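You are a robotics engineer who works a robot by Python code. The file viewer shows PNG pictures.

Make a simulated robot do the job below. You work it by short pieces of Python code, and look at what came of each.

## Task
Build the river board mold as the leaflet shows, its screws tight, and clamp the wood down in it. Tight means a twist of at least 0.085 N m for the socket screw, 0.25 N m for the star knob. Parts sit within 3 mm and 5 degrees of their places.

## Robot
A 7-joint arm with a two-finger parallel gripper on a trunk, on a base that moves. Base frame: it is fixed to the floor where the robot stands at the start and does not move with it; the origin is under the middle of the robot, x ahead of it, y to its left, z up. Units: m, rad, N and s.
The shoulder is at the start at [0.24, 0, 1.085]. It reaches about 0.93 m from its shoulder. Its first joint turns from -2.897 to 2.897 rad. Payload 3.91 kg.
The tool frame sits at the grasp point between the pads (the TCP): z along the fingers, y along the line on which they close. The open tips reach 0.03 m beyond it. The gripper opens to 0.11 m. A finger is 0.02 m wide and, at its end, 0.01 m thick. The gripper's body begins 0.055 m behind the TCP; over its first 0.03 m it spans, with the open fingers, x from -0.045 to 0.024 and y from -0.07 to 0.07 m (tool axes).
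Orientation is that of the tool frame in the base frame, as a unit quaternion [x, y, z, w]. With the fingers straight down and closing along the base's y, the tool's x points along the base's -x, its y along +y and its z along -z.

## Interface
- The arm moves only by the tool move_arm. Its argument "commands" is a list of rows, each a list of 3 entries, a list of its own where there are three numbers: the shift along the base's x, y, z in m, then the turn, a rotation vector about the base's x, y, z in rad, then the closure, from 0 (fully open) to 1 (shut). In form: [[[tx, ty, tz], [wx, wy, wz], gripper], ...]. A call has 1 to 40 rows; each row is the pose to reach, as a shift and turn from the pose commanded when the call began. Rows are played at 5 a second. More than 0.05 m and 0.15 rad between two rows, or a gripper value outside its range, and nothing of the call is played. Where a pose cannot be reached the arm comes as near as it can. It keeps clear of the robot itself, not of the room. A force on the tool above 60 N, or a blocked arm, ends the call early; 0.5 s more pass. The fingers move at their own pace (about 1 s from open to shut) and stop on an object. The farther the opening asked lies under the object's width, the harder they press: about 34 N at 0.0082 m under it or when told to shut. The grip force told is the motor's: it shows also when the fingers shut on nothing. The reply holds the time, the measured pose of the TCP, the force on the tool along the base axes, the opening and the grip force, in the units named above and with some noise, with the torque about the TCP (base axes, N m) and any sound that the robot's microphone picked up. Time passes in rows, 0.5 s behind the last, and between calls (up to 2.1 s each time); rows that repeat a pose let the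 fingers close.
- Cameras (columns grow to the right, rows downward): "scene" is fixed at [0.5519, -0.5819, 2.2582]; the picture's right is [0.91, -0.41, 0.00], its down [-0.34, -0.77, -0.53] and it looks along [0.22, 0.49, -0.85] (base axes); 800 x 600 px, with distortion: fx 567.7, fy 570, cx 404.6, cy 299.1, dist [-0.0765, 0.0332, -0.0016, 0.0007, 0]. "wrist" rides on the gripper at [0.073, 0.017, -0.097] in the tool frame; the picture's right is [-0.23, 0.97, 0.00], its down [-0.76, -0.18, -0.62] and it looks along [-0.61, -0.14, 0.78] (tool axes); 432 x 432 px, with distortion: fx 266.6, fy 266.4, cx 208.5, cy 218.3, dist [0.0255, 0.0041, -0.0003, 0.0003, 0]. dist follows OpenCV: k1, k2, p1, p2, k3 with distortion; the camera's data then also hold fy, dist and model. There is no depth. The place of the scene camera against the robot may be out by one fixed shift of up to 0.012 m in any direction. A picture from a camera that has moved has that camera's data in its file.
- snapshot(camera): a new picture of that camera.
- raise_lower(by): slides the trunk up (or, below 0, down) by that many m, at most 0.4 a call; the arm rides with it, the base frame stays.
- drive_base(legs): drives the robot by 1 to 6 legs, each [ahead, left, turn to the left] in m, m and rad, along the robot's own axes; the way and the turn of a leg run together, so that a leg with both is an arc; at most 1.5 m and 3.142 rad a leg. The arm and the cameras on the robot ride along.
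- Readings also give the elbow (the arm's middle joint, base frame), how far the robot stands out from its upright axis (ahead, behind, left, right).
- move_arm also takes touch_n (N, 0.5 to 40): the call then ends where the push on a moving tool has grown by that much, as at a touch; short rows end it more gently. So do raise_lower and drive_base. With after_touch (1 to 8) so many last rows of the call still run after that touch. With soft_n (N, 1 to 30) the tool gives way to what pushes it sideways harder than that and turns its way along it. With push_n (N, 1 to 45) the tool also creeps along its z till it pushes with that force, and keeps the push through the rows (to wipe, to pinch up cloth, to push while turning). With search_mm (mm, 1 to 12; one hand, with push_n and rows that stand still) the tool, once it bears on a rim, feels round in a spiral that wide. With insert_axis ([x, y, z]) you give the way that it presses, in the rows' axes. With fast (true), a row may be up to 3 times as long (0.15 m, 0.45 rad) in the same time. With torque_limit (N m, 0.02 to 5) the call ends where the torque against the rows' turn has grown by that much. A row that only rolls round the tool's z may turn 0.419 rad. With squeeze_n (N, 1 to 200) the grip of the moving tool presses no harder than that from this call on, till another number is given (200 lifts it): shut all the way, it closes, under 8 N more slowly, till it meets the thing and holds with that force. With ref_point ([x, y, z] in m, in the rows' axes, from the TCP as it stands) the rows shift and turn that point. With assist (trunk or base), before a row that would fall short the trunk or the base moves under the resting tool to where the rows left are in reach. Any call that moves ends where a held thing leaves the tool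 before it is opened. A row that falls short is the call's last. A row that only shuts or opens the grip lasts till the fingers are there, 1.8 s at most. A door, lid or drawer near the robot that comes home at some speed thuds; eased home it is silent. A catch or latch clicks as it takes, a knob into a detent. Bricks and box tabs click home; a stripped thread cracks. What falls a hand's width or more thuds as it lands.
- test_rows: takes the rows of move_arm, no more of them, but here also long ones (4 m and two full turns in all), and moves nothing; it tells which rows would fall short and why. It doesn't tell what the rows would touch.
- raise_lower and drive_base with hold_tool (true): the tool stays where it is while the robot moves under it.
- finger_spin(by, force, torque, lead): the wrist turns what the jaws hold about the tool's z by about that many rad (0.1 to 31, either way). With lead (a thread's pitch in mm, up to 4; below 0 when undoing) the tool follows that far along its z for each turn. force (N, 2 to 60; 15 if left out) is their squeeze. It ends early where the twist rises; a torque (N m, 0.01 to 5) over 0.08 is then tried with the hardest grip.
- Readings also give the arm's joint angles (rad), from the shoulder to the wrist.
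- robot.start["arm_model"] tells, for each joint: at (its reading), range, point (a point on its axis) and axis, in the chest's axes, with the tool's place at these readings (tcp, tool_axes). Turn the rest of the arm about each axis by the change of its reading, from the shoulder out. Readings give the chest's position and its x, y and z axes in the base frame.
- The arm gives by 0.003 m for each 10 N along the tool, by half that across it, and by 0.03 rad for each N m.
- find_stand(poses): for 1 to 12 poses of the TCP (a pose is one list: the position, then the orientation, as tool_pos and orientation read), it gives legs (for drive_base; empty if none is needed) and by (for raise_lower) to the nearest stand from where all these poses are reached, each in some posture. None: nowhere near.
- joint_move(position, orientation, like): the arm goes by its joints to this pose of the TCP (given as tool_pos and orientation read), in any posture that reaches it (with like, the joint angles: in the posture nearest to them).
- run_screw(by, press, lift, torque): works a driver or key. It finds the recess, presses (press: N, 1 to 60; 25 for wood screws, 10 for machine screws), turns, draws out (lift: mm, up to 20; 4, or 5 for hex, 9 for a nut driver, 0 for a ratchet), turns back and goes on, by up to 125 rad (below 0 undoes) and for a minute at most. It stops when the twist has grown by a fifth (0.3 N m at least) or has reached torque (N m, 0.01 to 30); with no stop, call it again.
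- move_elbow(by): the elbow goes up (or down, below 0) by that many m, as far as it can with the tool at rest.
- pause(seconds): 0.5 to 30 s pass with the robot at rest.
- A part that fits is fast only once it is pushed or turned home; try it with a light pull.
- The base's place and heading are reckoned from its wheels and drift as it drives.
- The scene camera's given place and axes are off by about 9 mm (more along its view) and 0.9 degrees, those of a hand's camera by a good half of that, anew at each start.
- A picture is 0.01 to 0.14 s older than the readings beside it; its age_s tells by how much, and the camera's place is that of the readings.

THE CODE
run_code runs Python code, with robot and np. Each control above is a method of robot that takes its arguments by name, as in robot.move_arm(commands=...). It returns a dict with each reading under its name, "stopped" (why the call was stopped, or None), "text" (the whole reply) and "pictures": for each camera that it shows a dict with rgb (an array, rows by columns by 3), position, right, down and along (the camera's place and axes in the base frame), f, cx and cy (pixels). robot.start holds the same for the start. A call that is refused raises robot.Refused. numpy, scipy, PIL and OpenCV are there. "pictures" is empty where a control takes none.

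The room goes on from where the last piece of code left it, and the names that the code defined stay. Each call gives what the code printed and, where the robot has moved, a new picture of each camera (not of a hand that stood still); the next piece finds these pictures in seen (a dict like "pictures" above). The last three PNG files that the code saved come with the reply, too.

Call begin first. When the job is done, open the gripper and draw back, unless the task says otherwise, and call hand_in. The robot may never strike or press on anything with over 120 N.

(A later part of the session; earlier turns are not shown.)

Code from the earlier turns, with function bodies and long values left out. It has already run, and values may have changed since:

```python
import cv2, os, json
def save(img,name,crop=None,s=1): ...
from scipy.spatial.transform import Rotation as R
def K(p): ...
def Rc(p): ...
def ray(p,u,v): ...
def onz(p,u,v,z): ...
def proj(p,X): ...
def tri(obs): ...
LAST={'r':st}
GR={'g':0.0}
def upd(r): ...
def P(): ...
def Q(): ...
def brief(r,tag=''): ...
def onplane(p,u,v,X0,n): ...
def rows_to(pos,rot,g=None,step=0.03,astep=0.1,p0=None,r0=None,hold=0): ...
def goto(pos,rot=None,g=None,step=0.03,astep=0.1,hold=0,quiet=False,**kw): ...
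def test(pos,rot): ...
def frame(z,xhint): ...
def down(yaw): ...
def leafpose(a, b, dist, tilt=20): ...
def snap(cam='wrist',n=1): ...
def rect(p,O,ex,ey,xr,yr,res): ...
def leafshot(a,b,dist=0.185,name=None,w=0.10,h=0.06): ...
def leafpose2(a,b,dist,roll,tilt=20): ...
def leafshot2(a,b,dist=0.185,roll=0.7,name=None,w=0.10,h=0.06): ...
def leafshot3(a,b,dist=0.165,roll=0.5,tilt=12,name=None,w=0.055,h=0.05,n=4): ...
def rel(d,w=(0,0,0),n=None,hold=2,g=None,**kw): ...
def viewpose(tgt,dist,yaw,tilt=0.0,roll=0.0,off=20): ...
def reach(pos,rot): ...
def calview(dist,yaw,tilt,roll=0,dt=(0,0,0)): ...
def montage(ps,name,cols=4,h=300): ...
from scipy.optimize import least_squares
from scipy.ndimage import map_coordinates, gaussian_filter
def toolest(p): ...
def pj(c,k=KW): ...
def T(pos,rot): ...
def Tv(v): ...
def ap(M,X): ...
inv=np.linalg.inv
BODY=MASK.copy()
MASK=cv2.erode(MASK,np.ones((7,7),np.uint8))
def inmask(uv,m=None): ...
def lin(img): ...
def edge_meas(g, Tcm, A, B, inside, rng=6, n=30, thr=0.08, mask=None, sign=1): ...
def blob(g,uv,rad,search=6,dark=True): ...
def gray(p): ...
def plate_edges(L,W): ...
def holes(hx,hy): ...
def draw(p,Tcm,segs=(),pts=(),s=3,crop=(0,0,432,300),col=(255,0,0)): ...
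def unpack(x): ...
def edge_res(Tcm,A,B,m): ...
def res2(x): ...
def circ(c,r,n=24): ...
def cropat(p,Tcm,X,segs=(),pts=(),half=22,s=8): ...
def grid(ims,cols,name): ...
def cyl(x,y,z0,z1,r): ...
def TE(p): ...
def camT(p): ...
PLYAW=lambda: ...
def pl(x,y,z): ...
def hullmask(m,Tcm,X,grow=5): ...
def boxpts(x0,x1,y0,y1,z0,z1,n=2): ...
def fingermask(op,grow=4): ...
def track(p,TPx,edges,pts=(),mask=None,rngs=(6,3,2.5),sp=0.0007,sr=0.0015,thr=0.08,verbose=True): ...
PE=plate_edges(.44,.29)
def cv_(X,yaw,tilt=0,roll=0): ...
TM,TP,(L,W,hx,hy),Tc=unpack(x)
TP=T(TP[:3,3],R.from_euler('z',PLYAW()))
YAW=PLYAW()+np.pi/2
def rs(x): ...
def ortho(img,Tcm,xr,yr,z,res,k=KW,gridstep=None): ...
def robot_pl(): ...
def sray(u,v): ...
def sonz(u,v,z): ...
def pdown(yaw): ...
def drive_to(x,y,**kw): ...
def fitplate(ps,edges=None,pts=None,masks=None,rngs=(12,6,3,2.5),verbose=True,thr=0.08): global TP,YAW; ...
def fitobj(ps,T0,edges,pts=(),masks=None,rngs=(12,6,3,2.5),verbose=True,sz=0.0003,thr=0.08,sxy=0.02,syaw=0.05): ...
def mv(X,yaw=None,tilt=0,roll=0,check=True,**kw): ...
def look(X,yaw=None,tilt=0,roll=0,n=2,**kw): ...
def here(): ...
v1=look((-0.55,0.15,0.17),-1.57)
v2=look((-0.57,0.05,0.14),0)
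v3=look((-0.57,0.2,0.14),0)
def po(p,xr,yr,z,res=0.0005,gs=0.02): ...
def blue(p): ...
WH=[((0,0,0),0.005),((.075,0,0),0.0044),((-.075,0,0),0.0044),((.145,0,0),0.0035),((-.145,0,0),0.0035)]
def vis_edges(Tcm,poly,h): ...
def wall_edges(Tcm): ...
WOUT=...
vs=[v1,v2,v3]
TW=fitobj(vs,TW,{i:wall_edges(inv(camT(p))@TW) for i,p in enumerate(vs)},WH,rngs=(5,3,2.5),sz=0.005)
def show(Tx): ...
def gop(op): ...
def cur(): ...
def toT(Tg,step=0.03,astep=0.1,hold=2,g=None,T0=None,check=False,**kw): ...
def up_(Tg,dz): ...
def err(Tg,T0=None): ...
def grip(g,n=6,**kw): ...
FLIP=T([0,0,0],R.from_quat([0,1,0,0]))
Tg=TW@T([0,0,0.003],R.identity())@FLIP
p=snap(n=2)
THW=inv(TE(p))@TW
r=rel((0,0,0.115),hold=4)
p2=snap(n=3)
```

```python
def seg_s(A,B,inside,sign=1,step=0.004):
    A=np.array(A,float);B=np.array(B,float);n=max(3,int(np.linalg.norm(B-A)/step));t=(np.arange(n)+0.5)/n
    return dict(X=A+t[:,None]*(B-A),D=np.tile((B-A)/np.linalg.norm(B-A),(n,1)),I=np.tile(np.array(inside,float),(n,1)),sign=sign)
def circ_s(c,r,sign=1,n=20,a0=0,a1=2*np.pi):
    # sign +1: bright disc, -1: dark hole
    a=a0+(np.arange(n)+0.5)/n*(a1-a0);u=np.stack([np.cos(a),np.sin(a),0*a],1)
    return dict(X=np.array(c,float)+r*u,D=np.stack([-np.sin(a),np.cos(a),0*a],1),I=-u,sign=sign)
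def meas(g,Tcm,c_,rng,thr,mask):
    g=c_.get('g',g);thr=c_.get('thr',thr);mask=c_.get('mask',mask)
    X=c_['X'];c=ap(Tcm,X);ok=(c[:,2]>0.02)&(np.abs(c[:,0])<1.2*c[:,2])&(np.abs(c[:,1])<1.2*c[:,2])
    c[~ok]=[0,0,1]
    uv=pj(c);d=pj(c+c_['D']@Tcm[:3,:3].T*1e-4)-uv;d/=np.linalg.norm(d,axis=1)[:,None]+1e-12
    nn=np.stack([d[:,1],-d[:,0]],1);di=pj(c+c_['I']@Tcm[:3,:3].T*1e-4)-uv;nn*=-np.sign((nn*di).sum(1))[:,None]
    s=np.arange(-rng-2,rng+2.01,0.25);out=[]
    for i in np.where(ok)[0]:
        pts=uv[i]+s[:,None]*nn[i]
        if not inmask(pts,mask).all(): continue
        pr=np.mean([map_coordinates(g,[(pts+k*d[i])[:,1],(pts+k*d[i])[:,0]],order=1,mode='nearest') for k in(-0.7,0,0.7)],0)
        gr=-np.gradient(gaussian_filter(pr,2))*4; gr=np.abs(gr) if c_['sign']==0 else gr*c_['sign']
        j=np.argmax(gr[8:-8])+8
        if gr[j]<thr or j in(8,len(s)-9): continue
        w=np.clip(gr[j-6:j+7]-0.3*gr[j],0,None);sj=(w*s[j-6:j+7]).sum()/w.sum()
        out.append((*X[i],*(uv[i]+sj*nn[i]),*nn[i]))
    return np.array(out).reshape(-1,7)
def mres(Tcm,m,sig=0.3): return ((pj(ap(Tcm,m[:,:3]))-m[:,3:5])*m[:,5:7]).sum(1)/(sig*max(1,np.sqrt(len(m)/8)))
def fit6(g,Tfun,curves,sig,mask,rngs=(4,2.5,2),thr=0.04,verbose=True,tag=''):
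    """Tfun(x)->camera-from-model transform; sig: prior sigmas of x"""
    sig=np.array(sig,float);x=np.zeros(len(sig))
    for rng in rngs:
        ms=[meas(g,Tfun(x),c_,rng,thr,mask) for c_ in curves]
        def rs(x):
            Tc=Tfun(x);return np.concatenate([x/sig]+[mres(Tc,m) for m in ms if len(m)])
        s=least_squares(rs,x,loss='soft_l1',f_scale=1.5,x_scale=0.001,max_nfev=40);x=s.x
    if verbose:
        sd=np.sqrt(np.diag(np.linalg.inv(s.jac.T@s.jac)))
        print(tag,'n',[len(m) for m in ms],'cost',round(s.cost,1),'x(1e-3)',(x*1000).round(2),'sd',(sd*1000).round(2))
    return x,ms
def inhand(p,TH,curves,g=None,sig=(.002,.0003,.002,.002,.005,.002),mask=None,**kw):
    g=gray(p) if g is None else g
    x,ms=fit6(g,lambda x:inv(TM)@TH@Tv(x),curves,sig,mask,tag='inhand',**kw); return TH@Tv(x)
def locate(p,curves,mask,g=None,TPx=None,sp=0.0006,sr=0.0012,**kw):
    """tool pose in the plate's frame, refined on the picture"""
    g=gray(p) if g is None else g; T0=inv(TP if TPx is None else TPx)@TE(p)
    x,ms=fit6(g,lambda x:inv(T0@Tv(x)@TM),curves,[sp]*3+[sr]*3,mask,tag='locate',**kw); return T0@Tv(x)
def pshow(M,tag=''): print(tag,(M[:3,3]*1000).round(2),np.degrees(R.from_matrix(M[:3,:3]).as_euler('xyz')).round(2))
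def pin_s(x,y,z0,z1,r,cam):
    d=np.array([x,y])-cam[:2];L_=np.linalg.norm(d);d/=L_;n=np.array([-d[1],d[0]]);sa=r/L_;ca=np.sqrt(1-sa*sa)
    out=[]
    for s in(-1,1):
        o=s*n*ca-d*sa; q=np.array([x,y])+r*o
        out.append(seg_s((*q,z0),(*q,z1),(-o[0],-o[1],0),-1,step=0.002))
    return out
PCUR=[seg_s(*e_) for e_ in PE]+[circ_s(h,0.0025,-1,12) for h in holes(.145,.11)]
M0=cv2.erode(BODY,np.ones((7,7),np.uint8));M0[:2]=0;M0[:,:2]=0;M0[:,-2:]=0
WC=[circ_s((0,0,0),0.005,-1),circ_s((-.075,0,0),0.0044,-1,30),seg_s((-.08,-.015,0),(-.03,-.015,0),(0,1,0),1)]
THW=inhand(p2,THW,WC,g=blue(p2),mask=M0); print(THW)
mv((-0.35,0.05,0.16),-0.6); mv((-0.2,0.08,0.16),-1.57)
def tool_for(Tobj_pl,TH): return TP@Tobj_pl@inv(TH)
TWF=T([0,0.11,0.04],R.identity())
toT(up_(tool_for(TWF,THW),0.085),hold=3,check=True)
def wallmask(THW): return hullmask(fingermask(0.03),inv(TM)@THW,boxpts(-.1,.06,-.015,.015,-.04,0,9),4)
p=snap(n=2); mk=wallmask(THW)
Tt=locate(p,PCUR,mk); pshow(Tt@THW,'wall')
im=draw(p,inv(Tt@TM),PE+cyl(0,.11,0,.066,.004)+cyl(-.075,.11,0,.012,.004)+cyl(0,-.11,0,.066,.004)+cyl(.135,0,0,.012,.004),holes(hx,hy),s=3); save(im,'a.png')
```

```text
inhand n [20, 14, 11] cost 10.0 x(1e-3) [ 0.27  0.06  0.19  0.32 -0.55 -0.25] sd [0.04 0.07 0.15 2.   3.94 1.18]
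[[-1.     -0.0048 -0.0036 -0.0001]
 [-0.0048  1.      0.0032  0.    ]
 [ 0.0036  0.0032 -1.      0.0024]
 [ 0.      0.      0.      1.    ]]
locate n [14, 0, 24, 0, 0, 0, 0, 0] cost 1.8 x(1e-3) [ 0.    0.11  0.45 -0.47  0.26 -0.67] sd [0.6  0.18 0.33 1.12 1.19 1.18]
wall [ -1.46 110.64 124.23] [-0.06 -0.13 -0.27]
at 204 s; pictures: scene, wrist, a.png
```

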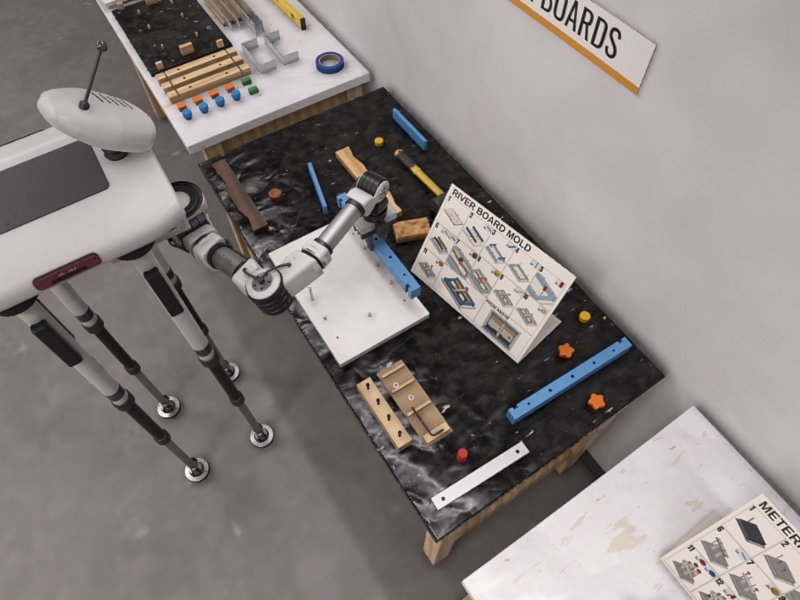

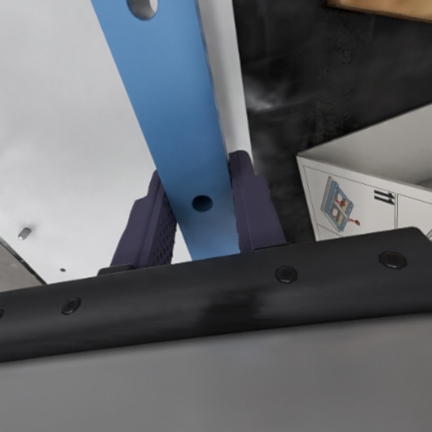

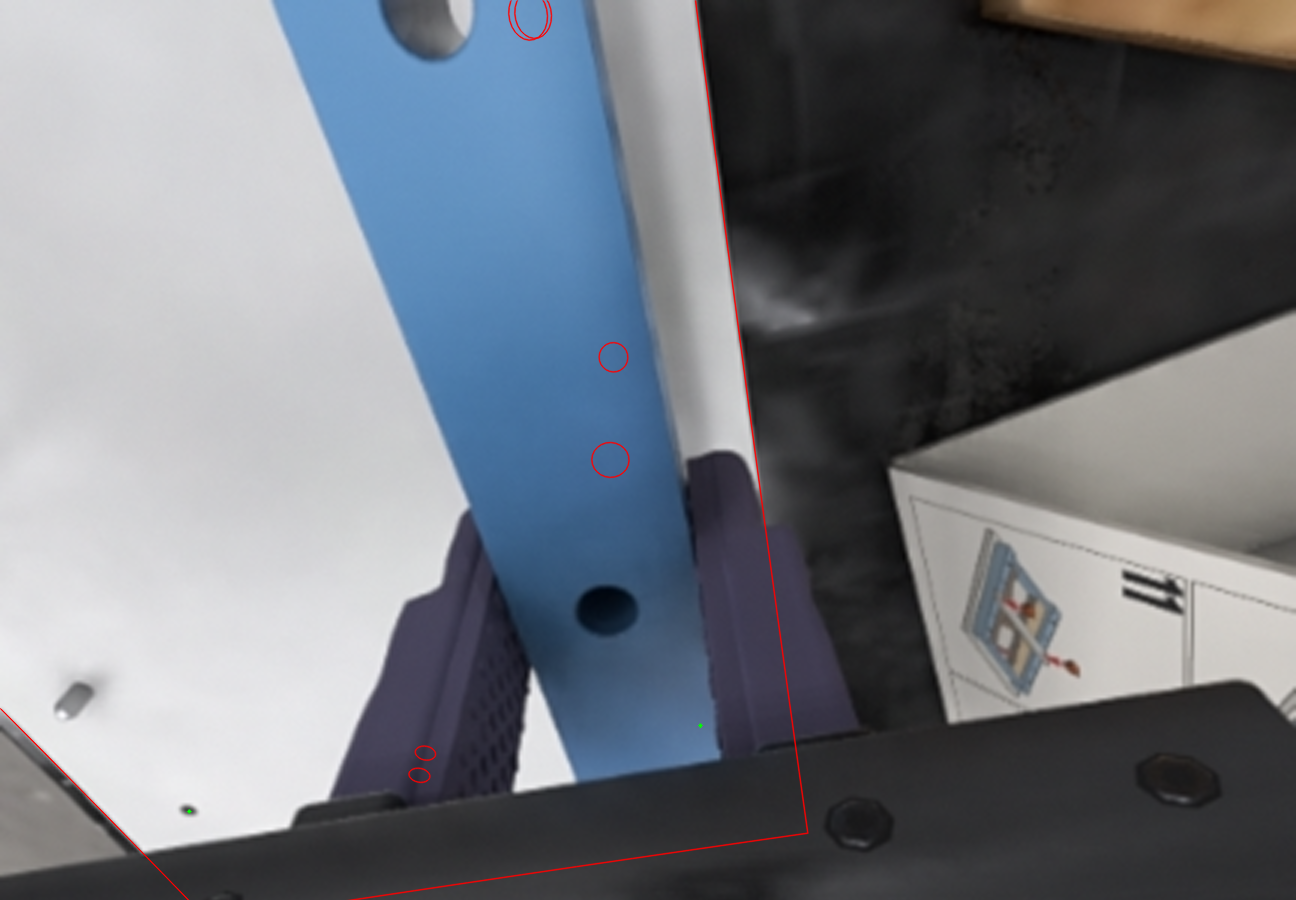

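```python
def objerr(Tt,TH,Tgoal):
    M=Tt@TH; d=M[:3,3]-Tgoal[:3,3]; w=R.from_matrix(M[:3,:3]@Tgoal[:3,:3].T).as_rotvec()
    print('  obj-goal mm',(d*1000).round(2),'deg',np.degrees(w).round(2)); return d,w
def relpl(d,w=(0,0,0),**kw): return rel(TP[:3,:3]@np.array(d,float),TP[:3,:3]@np.array(w,float),**kw)
def servo(TH,Tgoal,dz,curves,mask,tol=0.0004,tola=0.15,its=4,**kw):
    for i in range(its):
        p=snap(n=2); Tt=locate(p,curves,mask,**kw); d,w=objerr(Tt,TH,up_(Tgoal,dz))
        if np.linalg.norm(d[:2])<tol and abs(d[2])<0.0012 and np.degrees(np.abs(w)).max()<tola: break
        if i<its-1: toT(TP@up_(Tgoal,dz)@inv(TH),T0=TP@Tt,step=0.01,hold=2)
    return p,Tt
p,Tt=servo(THW,TWF,0.071,PCUR,mk)
r=relpl((0,0,-0.02),n=10,hold=0,touch_n=4); brief(r)
p=snap(n=2); Tt=locate(p,PCUR,mk); objerr(Tt,THW,TWF)
```

```text
locate n [14, 0, 24, 0, 0, 0, 0, 0] cost 1.8 x(1e-3) [ 0.    0.11  0.45 -0.47  0.26 -0.66] sd [0.6  0.18 0.33 1.12 1.19 1.18]
  obj-goal mm [-1.46  0.64 13.22] deg [-0.06 -0.13 -0.27]
locate n [8, 0, 22, 0, 0, 0, 0, 0] cost 1.9 x(1e-3) [-0.    0.57 -0.07 -0.2  -0.01 -0.51] sd [0.6  0.17 0.31 1.08 1.18 1.15]
  obj-goal mm [0.96 0.13 0.1 ] deg [-0.08 -0.11  0.21]
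locate n [8, 0, 22, 0, 0, 0, 0, 0] cost 2.5 x(1e-3) [-0.    0.53 -0.17 -0.09 -0.   -0.5 ] sd [0.6  0.16 0.31 1.08 1.18 1.15]
  obj-goal mm [0.95 0.13 0.3 ] deg [-0.09 -0.09  0.2 ]
locate n [8, 0, 23, 0, 0, 0, 0, 0] cost 0.9 x(1e-3) [-0.    0.29 -0.12 -0.04 -0.04 -0.21] sd [0.6  0.16 0.31 1.07 1.18 1.1 ]
  obj-goal mm [-0.96 -0.21  0.2 ] deg [ 0.26  0.28 -0.23]
 t 207.8 pos [0.8703, 0.3559, 0.9857] q [0.642, 0.767, 0.002, 0.002] F [0.9, -0.9, -4.7] T [0.0, -0.02, 0.03] open 0.0298 gf 34.0 stopped stopped in row 5: the force on the tool changed by as much as was asked; the commanded pose now lies on the row's line, as far along as the tool got
    ["joints allow a turn about the tool's z of: [4.014, -1.745]", "stopped in row 5: the force on the tool changed by as much as was asked; the commanded pose now lies on the row's line, as far along as the tool got"]
locate n [4, 0, 22, 0, 0, 0, 0, 0] cost 1.4 x(1e-3) [-0.    0.58  0.07 -0.32  0.04 -0.38] sd [0.6  0.16 0.32 1.1  1.18 1.12]
  obj-goal mm [-0.86 -0.19 64.36] deg [ 0.21  0.22 -0.25]
at 208 s; pictures: scene, wrist
```

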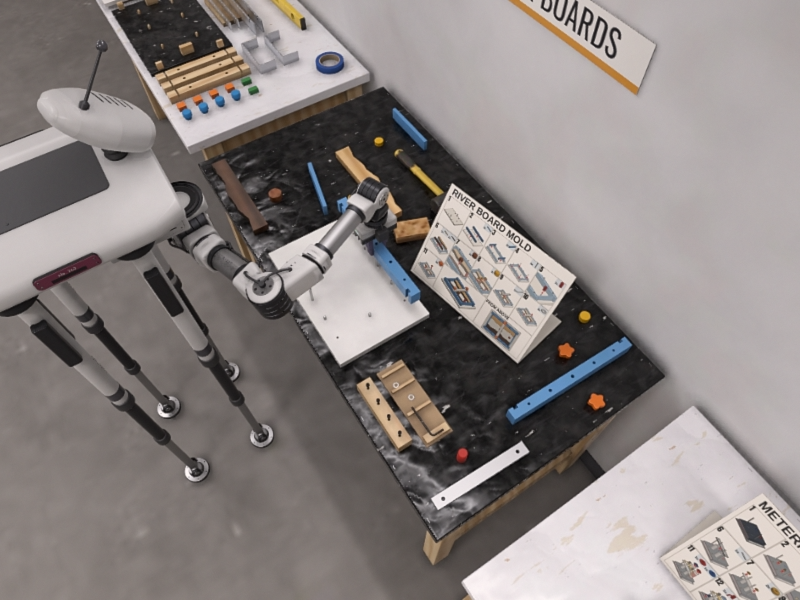

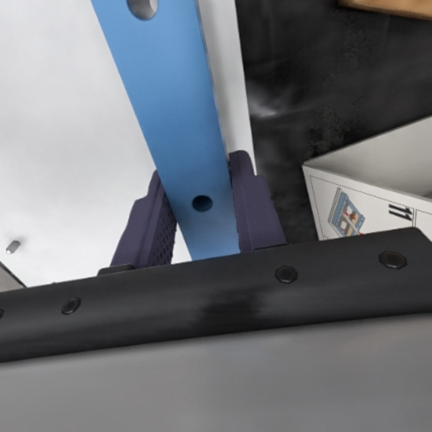

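```python
r=relpl((0,0,0.005))
def st_():
    p=snap(n=1); Tt=locate(p,PCUR,mk,verbose=False); M=Tt@THW
    return M[:3,3]*1000,np.degrees(R.from_matrix(M[:3,:3]).as_rotvec()),ap(inv(TP),P())*1000
print(*[v.round(2) for v in st_()]); cum=0
for dy in [0.3]*7+[-0.3]*10+[0.3]*3:
    r=relpl((0,dy/1000,0),hold=1); cum+=dy
    print(round(cum,1),*[v.round(2) for v in st_()],r['joint angles'])
```

```text
[ -0.48 109.79 110.55] [ 0.23  0.27 -0.21] [ -0.2  107.19 112.5 ]
0.3 [ -0.42 109.7  110.37] [ 0.22  0.26 -0.23] [ -0.1  107.17 112.3 ] [1.428, 1.696, -1.393, 1.784, -1.412, 1.71, -1.197]
0.6 [ -1.93 110.03 110.18] [ 0.23  0.21 -0.24] [ -1.96 109.84 112.3 ] [1.426, 1.695, -1.393, 1.782, -1.412, 1.71, -1.196]
0.9 [ -1.75 110.48 110.14] [ 0.26  0.23 -0.23] [ -1.83 110.02 112.6 ] [1.426, 1.695, -1.393, 1.782, -1.412, 1.71, -1.196]
1.2 [ -1.79 110.62 110.3 ] [ 0.26  0.22 -0.23] [ -1.83 110.02 112.7 ] [1.426, 1.696, -1.393, 1.782, -1.412, 1.71, -1.196]
1.5 [ -0.08 111.15 110.03] [ 0.23  0.26 -0.29] [ -0.14 110.33 111.8 ] [1.422, 1.695, -1.395, 1.777, -1.414, 1.71, -1.199]
1.8 [ -0.24 111.6  109.71] [ 0.26  0.27 -0.28] [ -0.36 110.26 111.7 ] [1.422, 1.695, -1.395, 1.777, -1.414, 1.71, -1.197]
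2.1 [ -0.24 111.58 109.77] [ 0.26  0.27 -0.28] [ -0.36 110.26 111.8 ] [1.422, 1.695, -1.395, 1.777, -1.414, 1.71, -1.197]
1.8 [ -0.24 111.58 109.78] [ 0.26  0.27 -0.28] [ -0.36 110.26 111.8 ] [1.422, 1.695, -1.395, 1.777, -1.414, 1.71, -1.197]
1.5 [ -1.69 111.51 109.85] [ 0.25  0.27 -0.22] [ -1.55 110.98 111.7 ] [1.424, 1.696, -1.393, 1.78, -1.412, 1.71, -1.196]
1.2 [ -1.6  111.07 110.15] [ 0.23  0.26 -0.22] [ -1.47 110.87 111.8 ] [1.424, 1.696, -1.393, 1.78, -1.412, 1.71, -1.196]
0.9 [ -1.6  111.09 110.07] [ 0.23  0.26 -0.22] [ -1.47 110.87 111.7 ] [1.424, 1.696, -1.393, 1.78, -1.412, 1.71, -1.196]
0.6 [ -1.6  111.09 110.06] [ 0.23  0.26 -0.22] [ -1.47 110.87 111.7 ] [1.424, 1.696, -1.393, 1.78, -1.412, 1.71, -1.196]
0.3 [ -1.23 109.82 109.69] [ 0.27  0.23 -0.25] [ -1.34 109.32 111.7 ] [1.428, 1.695, -1.393, 1.784, -1.412, 1.71, -1.196]
-0.0 [ -1.23 109.84 109.65] [ 0.25  0.24 -0.25] [ -1.34 109.32 111.7 ] [1.428, 1.695, -1.393, 1.784, -1.412, 1.71, -1.196]
-0.3 [ -1.23 109.83 109.65] [ 0.26  0.24 -0.25] [ -1.34 109.32 111.7 ] [1.428, 1.695, -1.393, 1.784, -1.412, 1.71, -1.196]
-0.6 [ -1.19 109.53 109.59] [ 0.24  0.26 -0.25] [ -1.41 108.93 111.7 ] [1.431, 1.695, -1.393, 1.785, -1.412, 1.71, -1.197]
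-0.9 [ -1.18 108.76 109.95] [ 0.2   0.25 -0.26] [ -1.41 108.93 111.8 ] [1.431, 1.695, -1.393, 1.785, -1.412, 1.71, -1.197]
-0.6 [ -1.18 108.77 109.94] [ 0.19  0.25 -0.26] [ -1.41 108.93 111.7 ] [1.431, 1.695, -1.393, 1.785, -1.412, 1.71, -1.197]
-0.3 [ -1.18 108.78 109.94] [ 0.19  0.25 -0.26] [ -1.41 108.93 111.7 ] [1.431, 1.695, -1.393, 1.785, -1.412, 1.71, -1.197]
-0.0 [ -0.84 109.44 110.53] [ 0.28  0.22 -0.25] [ -1.74 108.78 112.6 ] [1.428, 1.695, -1.393, 1.784, -1.412, 1.71, -1.196]
at 219 s; pictures: scene, wrist
```

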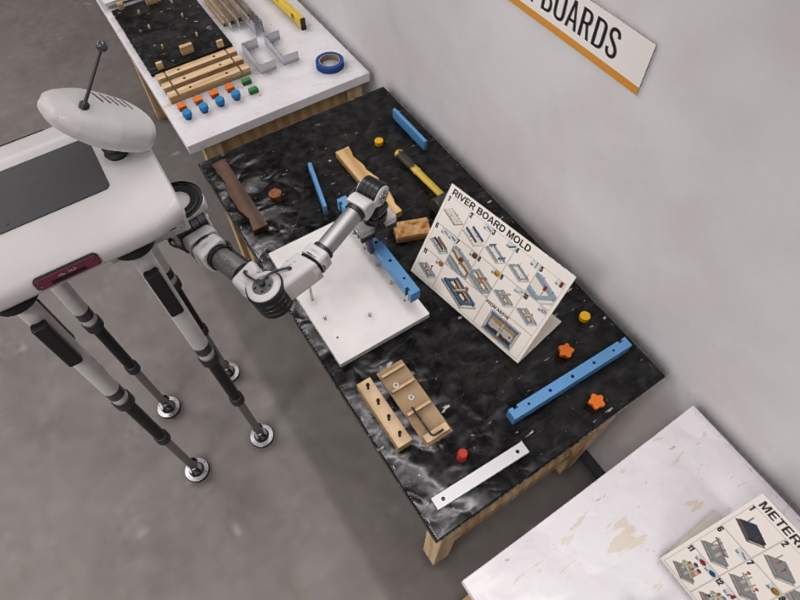

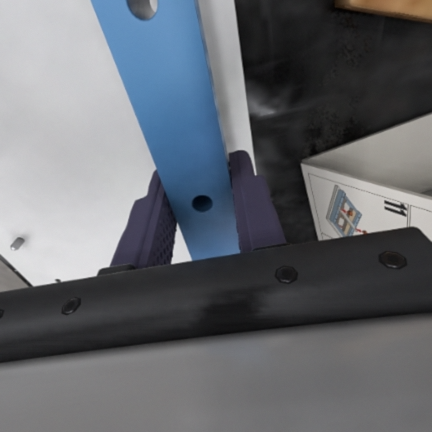

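```python
r=relpl((0.0012,0.0003,0),np.radians([-0.2,-0.2,0.2]),hold=2); print(*[v.round(2) for v in st_()])
r=relpl((0,0,-0.02),n=10,hold=0,touch_n=4); brief(r)
print(*[v.round(2) for v in st_()])
```

```text
[  0.1  110.3  109.38] [-0.02  0.15  0.04] [  0.2  110.57 110.8 ]
 t 222.0 pos [0.8694, 0.3566, 0.9718] q [0.641, 0.768, 0.001, 0.003] F [1.0, -0.8, -3.9] T [-0.06, -0.03, -0.03] open 0.0298 gf 33.8 stopped None
    ["joints allow a turn about the tool's z of: [4.189, -1.745]"]
[ -0.41 110.43  90.59] [0.05 0.04 0.02] [ -0.66 108.59  92.8 ]
at 222 s; pictures: scene, wrist
```

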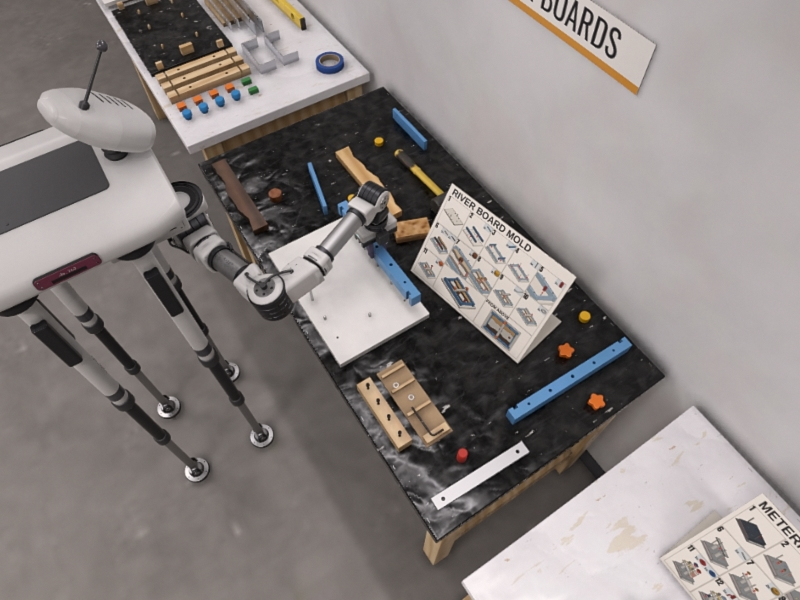

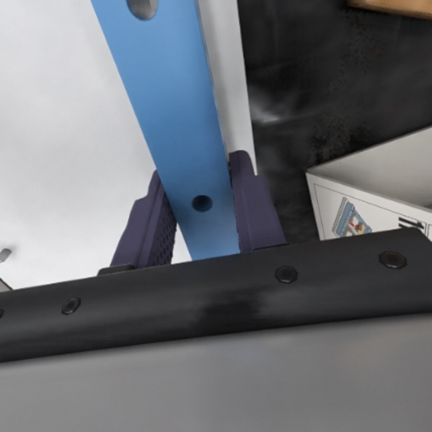

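```python
r=relpl((0,-0.0002,-0.035),n=12,hold=2,touch_n=6); brief(r); print(*[v.round(2) for v in st_()])
if not r['stopped']:
    r=relpl((0,0,-0.02),n=14,hold=0,touch_n=8); brief(r); print(*[v.round(2) for v in st_()])
```

```text
t 225.0 pos [0.8701, 0.3564, 0.9356] q [0.641, 0.768, 0.001, 0.002] F [0.0, 0.0, -4.6] T [0.0, 0.01, 0.03] open 0.0298 gf 33.6 stopped None
    ['mean force: [-0.07, -0.06, -4.36]', "joints allow a turn about the tool's z of: [4.189, -1.745]"]
[ -0.5  110.35  54.99] [0.05 0.09 0.01] [ -0.34 109.25  56.6 ]
 t 228.5 pos [0.8696, 0.3557, 0.9212] q [0.641, 0.768, 0.0, 0.002] F [-0.2, 0.2, -2.7] T [-0.06, 0.02, 0.03] open 0.0298 gf 34.2 stopped stopped in row 14: the force on the tool changed by as much as was asked; the commanded pose now lies on the row's line, as far along as the tool got
    ["joints allow a turn about the tool's z of: [4.189, -1.745]", "stopped in row 14: the force on the tool changed by as much as was asked; the commanded pose now lies on the row's line, as far along as the tool got"]
[  0.15 109.92  40.11] [0.01 0.06 0.03] [  0.26 108.63  42.2 ]
at 228 s; pictures: scene, wrist
```

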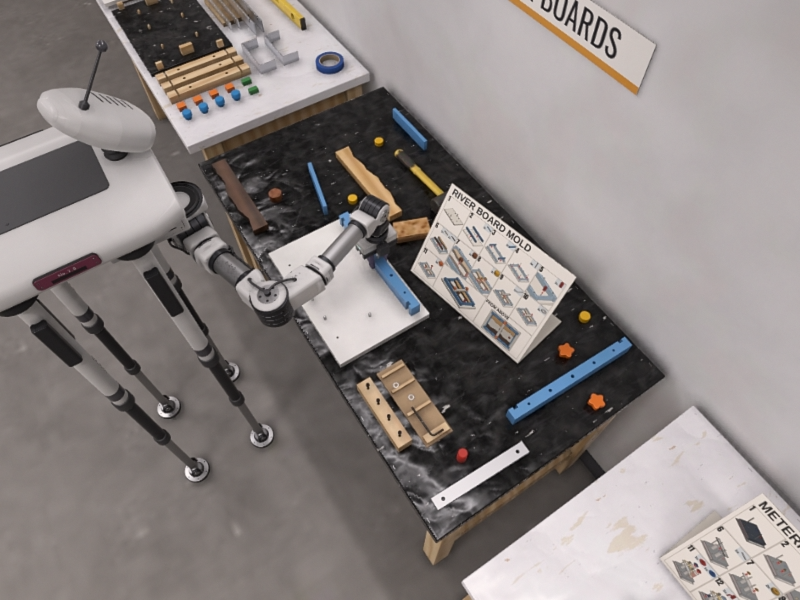

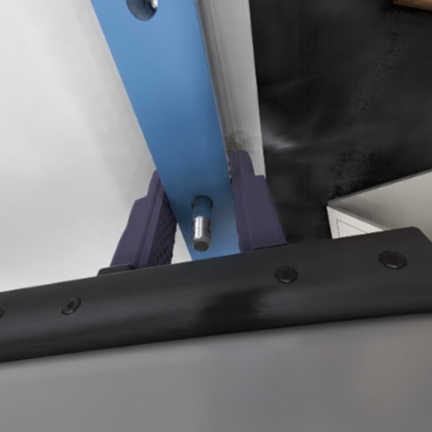

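```python
r=relpl((0,0,-0.003),n=3,hold=3); brief(r); print(*[v.round(2) for v in st_()])
r=relpl((0,0,0.002),n=1,hold=1)
grip(gop(0.06),n=5)
r=relpl((0,0,0.11)); grip(0,n=3)
a=look((-0.1,0.07,0.2),-1.57); b=look((0.0,0.08,0.2),0)
def xf(segs,M): return [ap(M,np.array(s_,float) if len(s_)>3 else np.array(s_[:2],float)) for s_ in segs]
grid([draw(p,inv(camT(p))@TP,PE+xf(WOUT,TWF),holes(hx,hy),s=2) for p in (a,b)],2,'a.png')
```

```text
t 229.7 pos [0.8696, 0.3557, 0.9212] q [0.641, 0.768, 0.0, 0.002] F [0.0, -0.3, 5.7] T [-0.03, 0.08, -0.01] open 0.0298 gf 33.9 stopped None
    ['mean force: [0.47, -0.02, 4.29]', "joints allow a turn about the tool's z of: [4.189, -1.745]"]
[  0.1  109.93  40.07] [0.   0.06 0.03] [  0.26 108.63  42.2 ]
 t 232.4 pos [0.8696, 0.3557, 0.9212] q [0.641, 0.768, 0.0, 0.002] F [-0.2, 0.3, -0.2] T [0.0, -0.01, -0.03] open 0.0599 gf 0.0 stopped None
    ['mean force: [-0.04, -0.2, -0.21]', "joints allow a turn about the tool's z of: [4.189, -1.745]"]
 t 235.1 pos [0.8703, 0.3559, 1.0299] q [0.641, 0.768, 0.0, 0.002] F [0.3, 0.5, -1.1] T [0.02, -0.04, -0.03] open 0.1101 gf 0.1 stopped None
    ['mean force: [0.05, -0.22, -0.1]', "joints allow a turn about the tool's z of: [1.92, -1.745]"]
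at 241 s; pictures: scene, wrist, a.png
```

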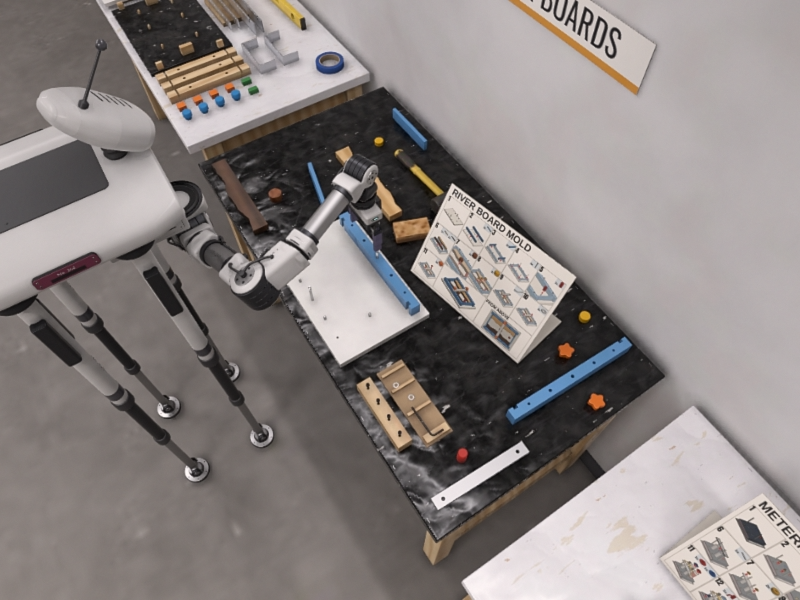

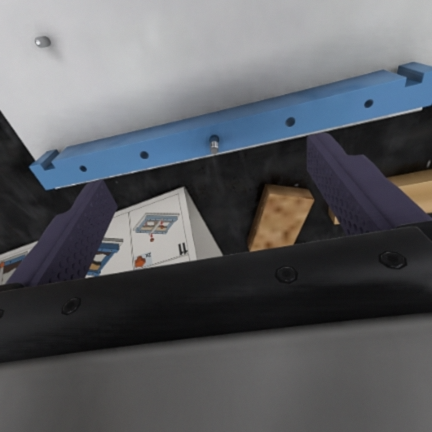

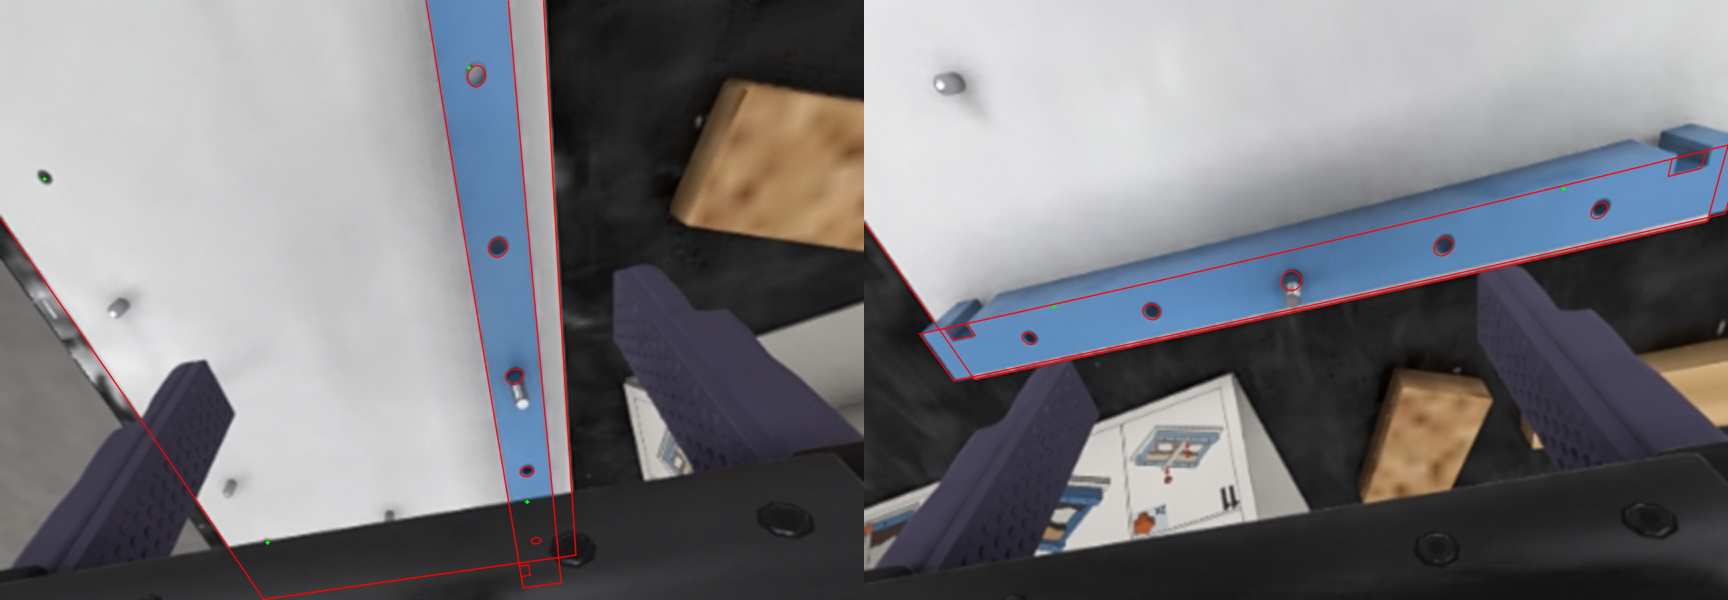

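```python
def chan(p):
    im=p['rgb'].astype(float)/255
    return dict(W=im.mean(2),B=(im[...,2]-im[...,0]),H=im[...,2])
def box_sil(cam,lo,hi,step=0.005,trim=0.003):
    lo=np.array(lo,float);hi=np.array(hi,float);c=(lo+hi)/2;out=[]
    for ax in range(3):
        a,b=[k for k in range(3) if k!=ax]
        for sa in(0,1):
            for sb in(0,1):
                fa=(cam[a]-hi[a]) if sa else (lo[a]-cam[a]); fb=(cam[b]-hi[b]) if sb else (lo[b]-cam[b])
                if (fa>0)==(fb>0): continue
                A=lo.copy();A[a]=(lo,hi)[sa][a];A[b]=(lo,hi)[sb][b];B=A.copy();B[ax]=hi[ax]-trim;A[ax]+=trim
                I=c-A;I[ax]=0;I/=np.linalg.norm(I)
                out.append(seg_s(A,B,I,1,step))
    return out
def occluded(cam,X,boxes,grow=0.0):
    o=np.zeros(len(X),bool);d=X-cam
    for lo,hi in boxes:
        with np.errstate(divide='ignore',invalid='ignore'):
            t0=(np.array(lo)-grow-cam)/d;t1=(np.array(hi)+grow-cam)/d
        tn=np.nanmax(np.minimum(t0,t1),1);tf=np.nanmin(np.maximum(t0,t1),1)
        o|=(tn<tf)&(tn<1)&(tf>0)
    return o
def cut(c_,keep):
    c2=dict(c_)
    for k in 'XDI': c2[k]=c_[k][keep]
    return c2
BOX={'far':((-.2,.095,0),(.2,.125,.04))}; OTHER={'s1':((-.004,.106,0),(.004,.114,.066)),'s2':((-.004,-.114,0),(.004,-.106,.066))}
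HOLES_OFF=set()
def moldcurves(p,cam):
    ch=chan(p);out=[];allb=list(BOX.values())+list(OTHER.values())
    for c_ in PCUR:
        c_=cut(c_,~occluded(cam,c_['X'],allb,0.003));c_['g']=ch['W'];c_['thr']=0.05;out.append(c_)
    for k,(lo,hi) in BOX.items():
        if k not in('far','near'): continue
        oth=[b for kk,b in {**BOX,**OTHER}.items() if kk!=k]
        for c_ in box_sil(cam,lo,hi):
            keep=~occluded(cam,c_['X'],oth,0.003)&~((np.abs(np.abs(c_['X'][:,0])-0.18)<0.012)&(np.abs(c_['X'][:,1])<0.1))
            # no sample with another blue part or a slab right behind it
            keep&=~occluded(cam,cam+(c_['X']-cam)*1.6,[b for kk,b in BOX.items() if kk!=k],0.003)
            c_=cut(c_,keep);c_['g']=ch['B'];c_['thr']=0.02;out.append(c_)
        y=(lo[1]+hi[1])/2
        for X,r_ in WH[1:]:
            if (X[0],np.sign(y)) in HOLES_OFF: continue
            c_=circ_s((X[0],y,0.04),r_,-1,14);c_=cut(c_,~occluded(cam,c_['X'],oth,0.002));c_['g']=ch['H'];c_['thr']=0.03;out.append(c_)
    return [c_ for c_ in out if len(c_['X'])]
def locmold(p,mask,**kw):
    cam=ap(inv(TP),camT(p)[:3,3]); return locate(p,moldcurves(p,cam),mask,**kw)
def fitN(ps,T0,curvefun,masks,rngs=(10,5,2.5,2),sig=(.02,.02,.0003,.05),verbose=True):
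    n=len(ps);TTs=[TE(p) for p in ps];x=np.zeros(4+6*n);sig=np.array(sig)
    To=lambda x:T0@T(x[:3],R.from_euler('z',x[3]))
    Tcs=lambda x:[inv(TTs[i]@Tv(x[4+6*i:10+6*i])@TM)@To(x) for i in range(n)]
    for rng in rngs:
        Tc=Tcs(x);ms=[]
        for i,p in enumerate(ps):
            cs=curvefun(p,inv(Tc[i])[:3,3])
            if rng>5: cs=[c_ for c_ in cs if np.ptp(c_['D'],axis=0).max()<1e-6] or cs
            ms.append([m for m in (meas(gray(p),Tc[i],c_,rng,0.04,masks[i]) for c_ in cs) if len(m)])
        def rs(x):
            Tc=Tcs(x);v=x[4:].reshape(-1,6);r=[x[:4]/sig,(v[:,:3]/0.00045).ravel(),(v[:,3:]/0.001).ravel()]
            return np.concatenate(r+[mres(Tc[i],m) for i in range(n) for m in ms[i]])
        s=least_squares(rs,x,loss='soft_l1',f_scale=1.5,x_scale=0.001,max_nfev=30);x=s.x
    if verbose:
        sd=np.sqrt(np.diag(np.linalg.inv(s.jac.T@s.jac)))
        print('fitN n',[sum(len(m) for m in mm) for mm in ms],'cost',round(s.cost,1),'shift mm',(x[:3]*1000).round(2),'yaw',round(np.degrees(x[3]),2),'sd',(sd[:3]*1000).round(2),round(np.degrees(sd[3]),2))
    for i,p in enumerate(ps): p['Tt']=TTs[i]@Tv(x[4+6*i:10+6*i])
    return To(x)
def refit(ps,masks=None,**kw):
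    global TP,YAW
    TP=fitN(ps,TP,moldcurves,masks or [MASK]*len(ps),**kw); YAW=PLYAW()+np.pi/2
def moldsegs():
    s=list(PE)
    if 'far' in BOX: s+=xf(WOUT,TWF)
    if 'near' in BOX: s+=xf(WOUT,TWN)
    return s+cyl(0,.11,.04,.065,.004)+cyl(0,-.11,.04,.065,.004)
TWN=T([0,-0.11,0.04],R.from_euler('z',np.pi))
def showmold(ps,name='a.png',s=2): grid([draw(p,inv(p.get('Tt',TE(p))@TM)@TP,moldsegs(),s=s) for p in ps],min(2,len(ps)),name)
refit([a,b],rngs=(4,2.5,2))
mv((-0.25,0.0,0.22),0)
drive_to(0.42,-0.51)
a=look((0.17,0.03,0.2),0); b=look((0.08,0.0,0.2),-1.57); c=look((0.12,-0.05,0.18),-3.14)
refit([a,b,c],rngs=(14,8,4,2.5,2)); showmold([a,b,c]); print(robot_pl())
```

```text
fitN n [263, 208] cost 81.3 shift mm [-0.81 -0.29 -0.22] yaw 0.11 sd [0.37 0.43 0.26] 0.05
 t 249.0 pos [0.8857, -0.0715, 1.1008] q [-0.08, 0.997, 0.0, -0.003] F [-0.2, 0.1, -0.7] T [-0.02, 0.01, -0.03] open 0.1101 gf 0.0 stopped None
legs [[0.053960869255133256, -0.6715953719217459, 0.0]] dt 5.6 now (array([ 0.4135, -0.51  ]), np.float64(-0.018596839073750565)) [0.609, 0.34, 0.34, 0.37]
fitN n [138, 169, 107] cost 64.2 shift mm [-2.33  5.2   0.39] yaw -0.72 sd [0.31 0.4  0.31] 0.05
(array([ 0.4239, -0.5096]), np.float64(-0.005968202220687974))
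at 259 s; pictures: scene, wrist, a.png
```

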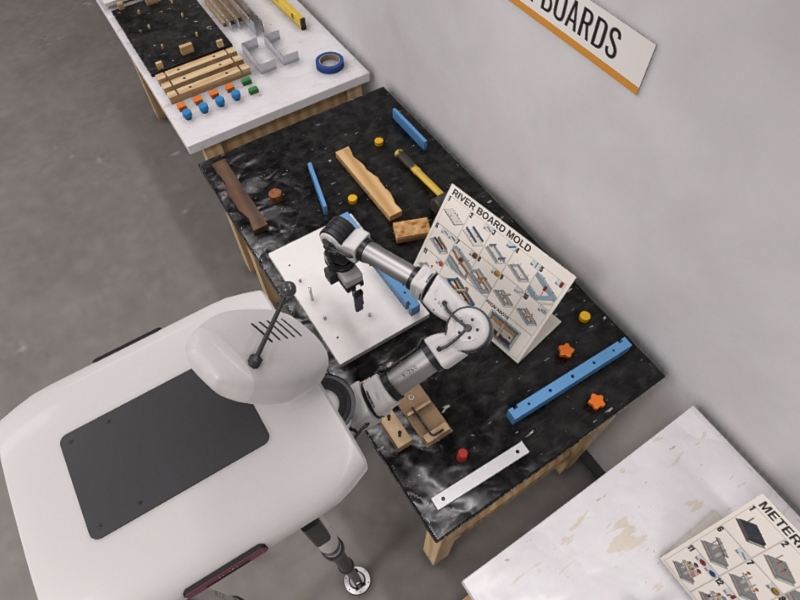

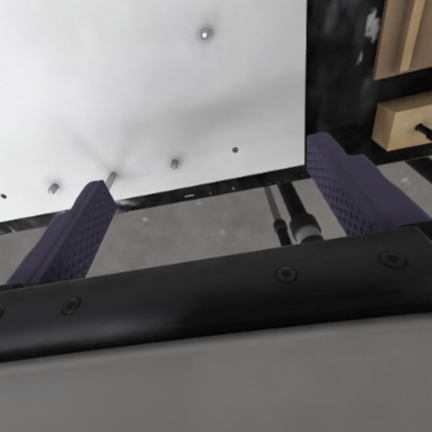

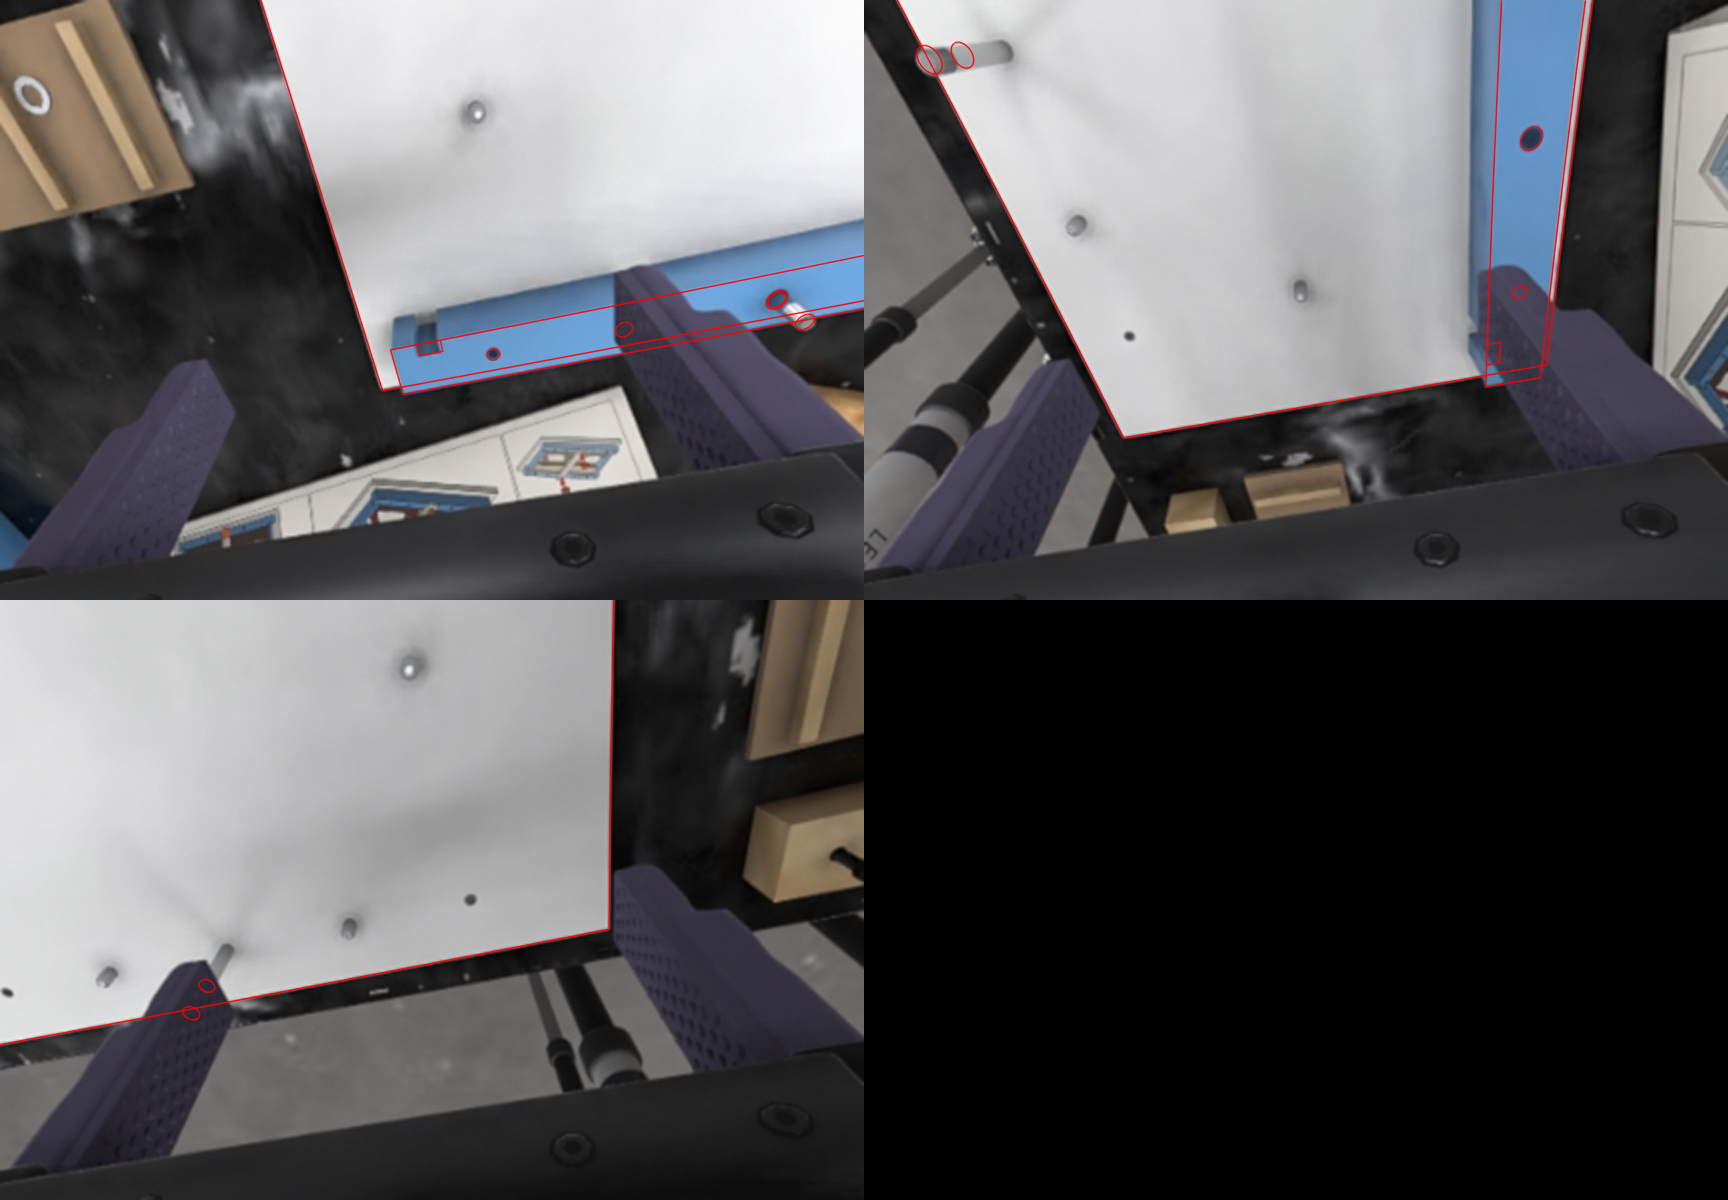

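```python
mv((0.3,0.03,0.2),-1.57); 
v1=look((0.6,0.1,0.17),-0.6); print(LAST['r']['joint angles'],LAST['r']['elbow'])
v2=look((0.6,0.25,0.15),-0.05); print(LAST['r']['joint angles'],LAST['r']['elbow'])
v3=look((0.605,0.345,0.13),-0.05); print(LAST['r']['joint angles'],LAST['r']['elbow'])
grid([po(p,(0.46,0.72),(0.1,0.58),0.02) for p in (v1,v2,v3)],3,'a.png')
```

```text
[1.503, 1.82, -1.269, 2.03, -1.215, 1.712, -1.955] [0.6803, -0.4516, 1.1883]
[1.1, 1.772, -1.401, 1.525, -1.377, 1.749, -2.639] [0.8037, -0.3873, 1.1669]
[0.834, 1.745, -1.489, 1.087, -1.456, 1.726, -2.829] [0.8712, -0.3151, 1.1518]
at 269 s; pictures: scene, wrist, a.png
```

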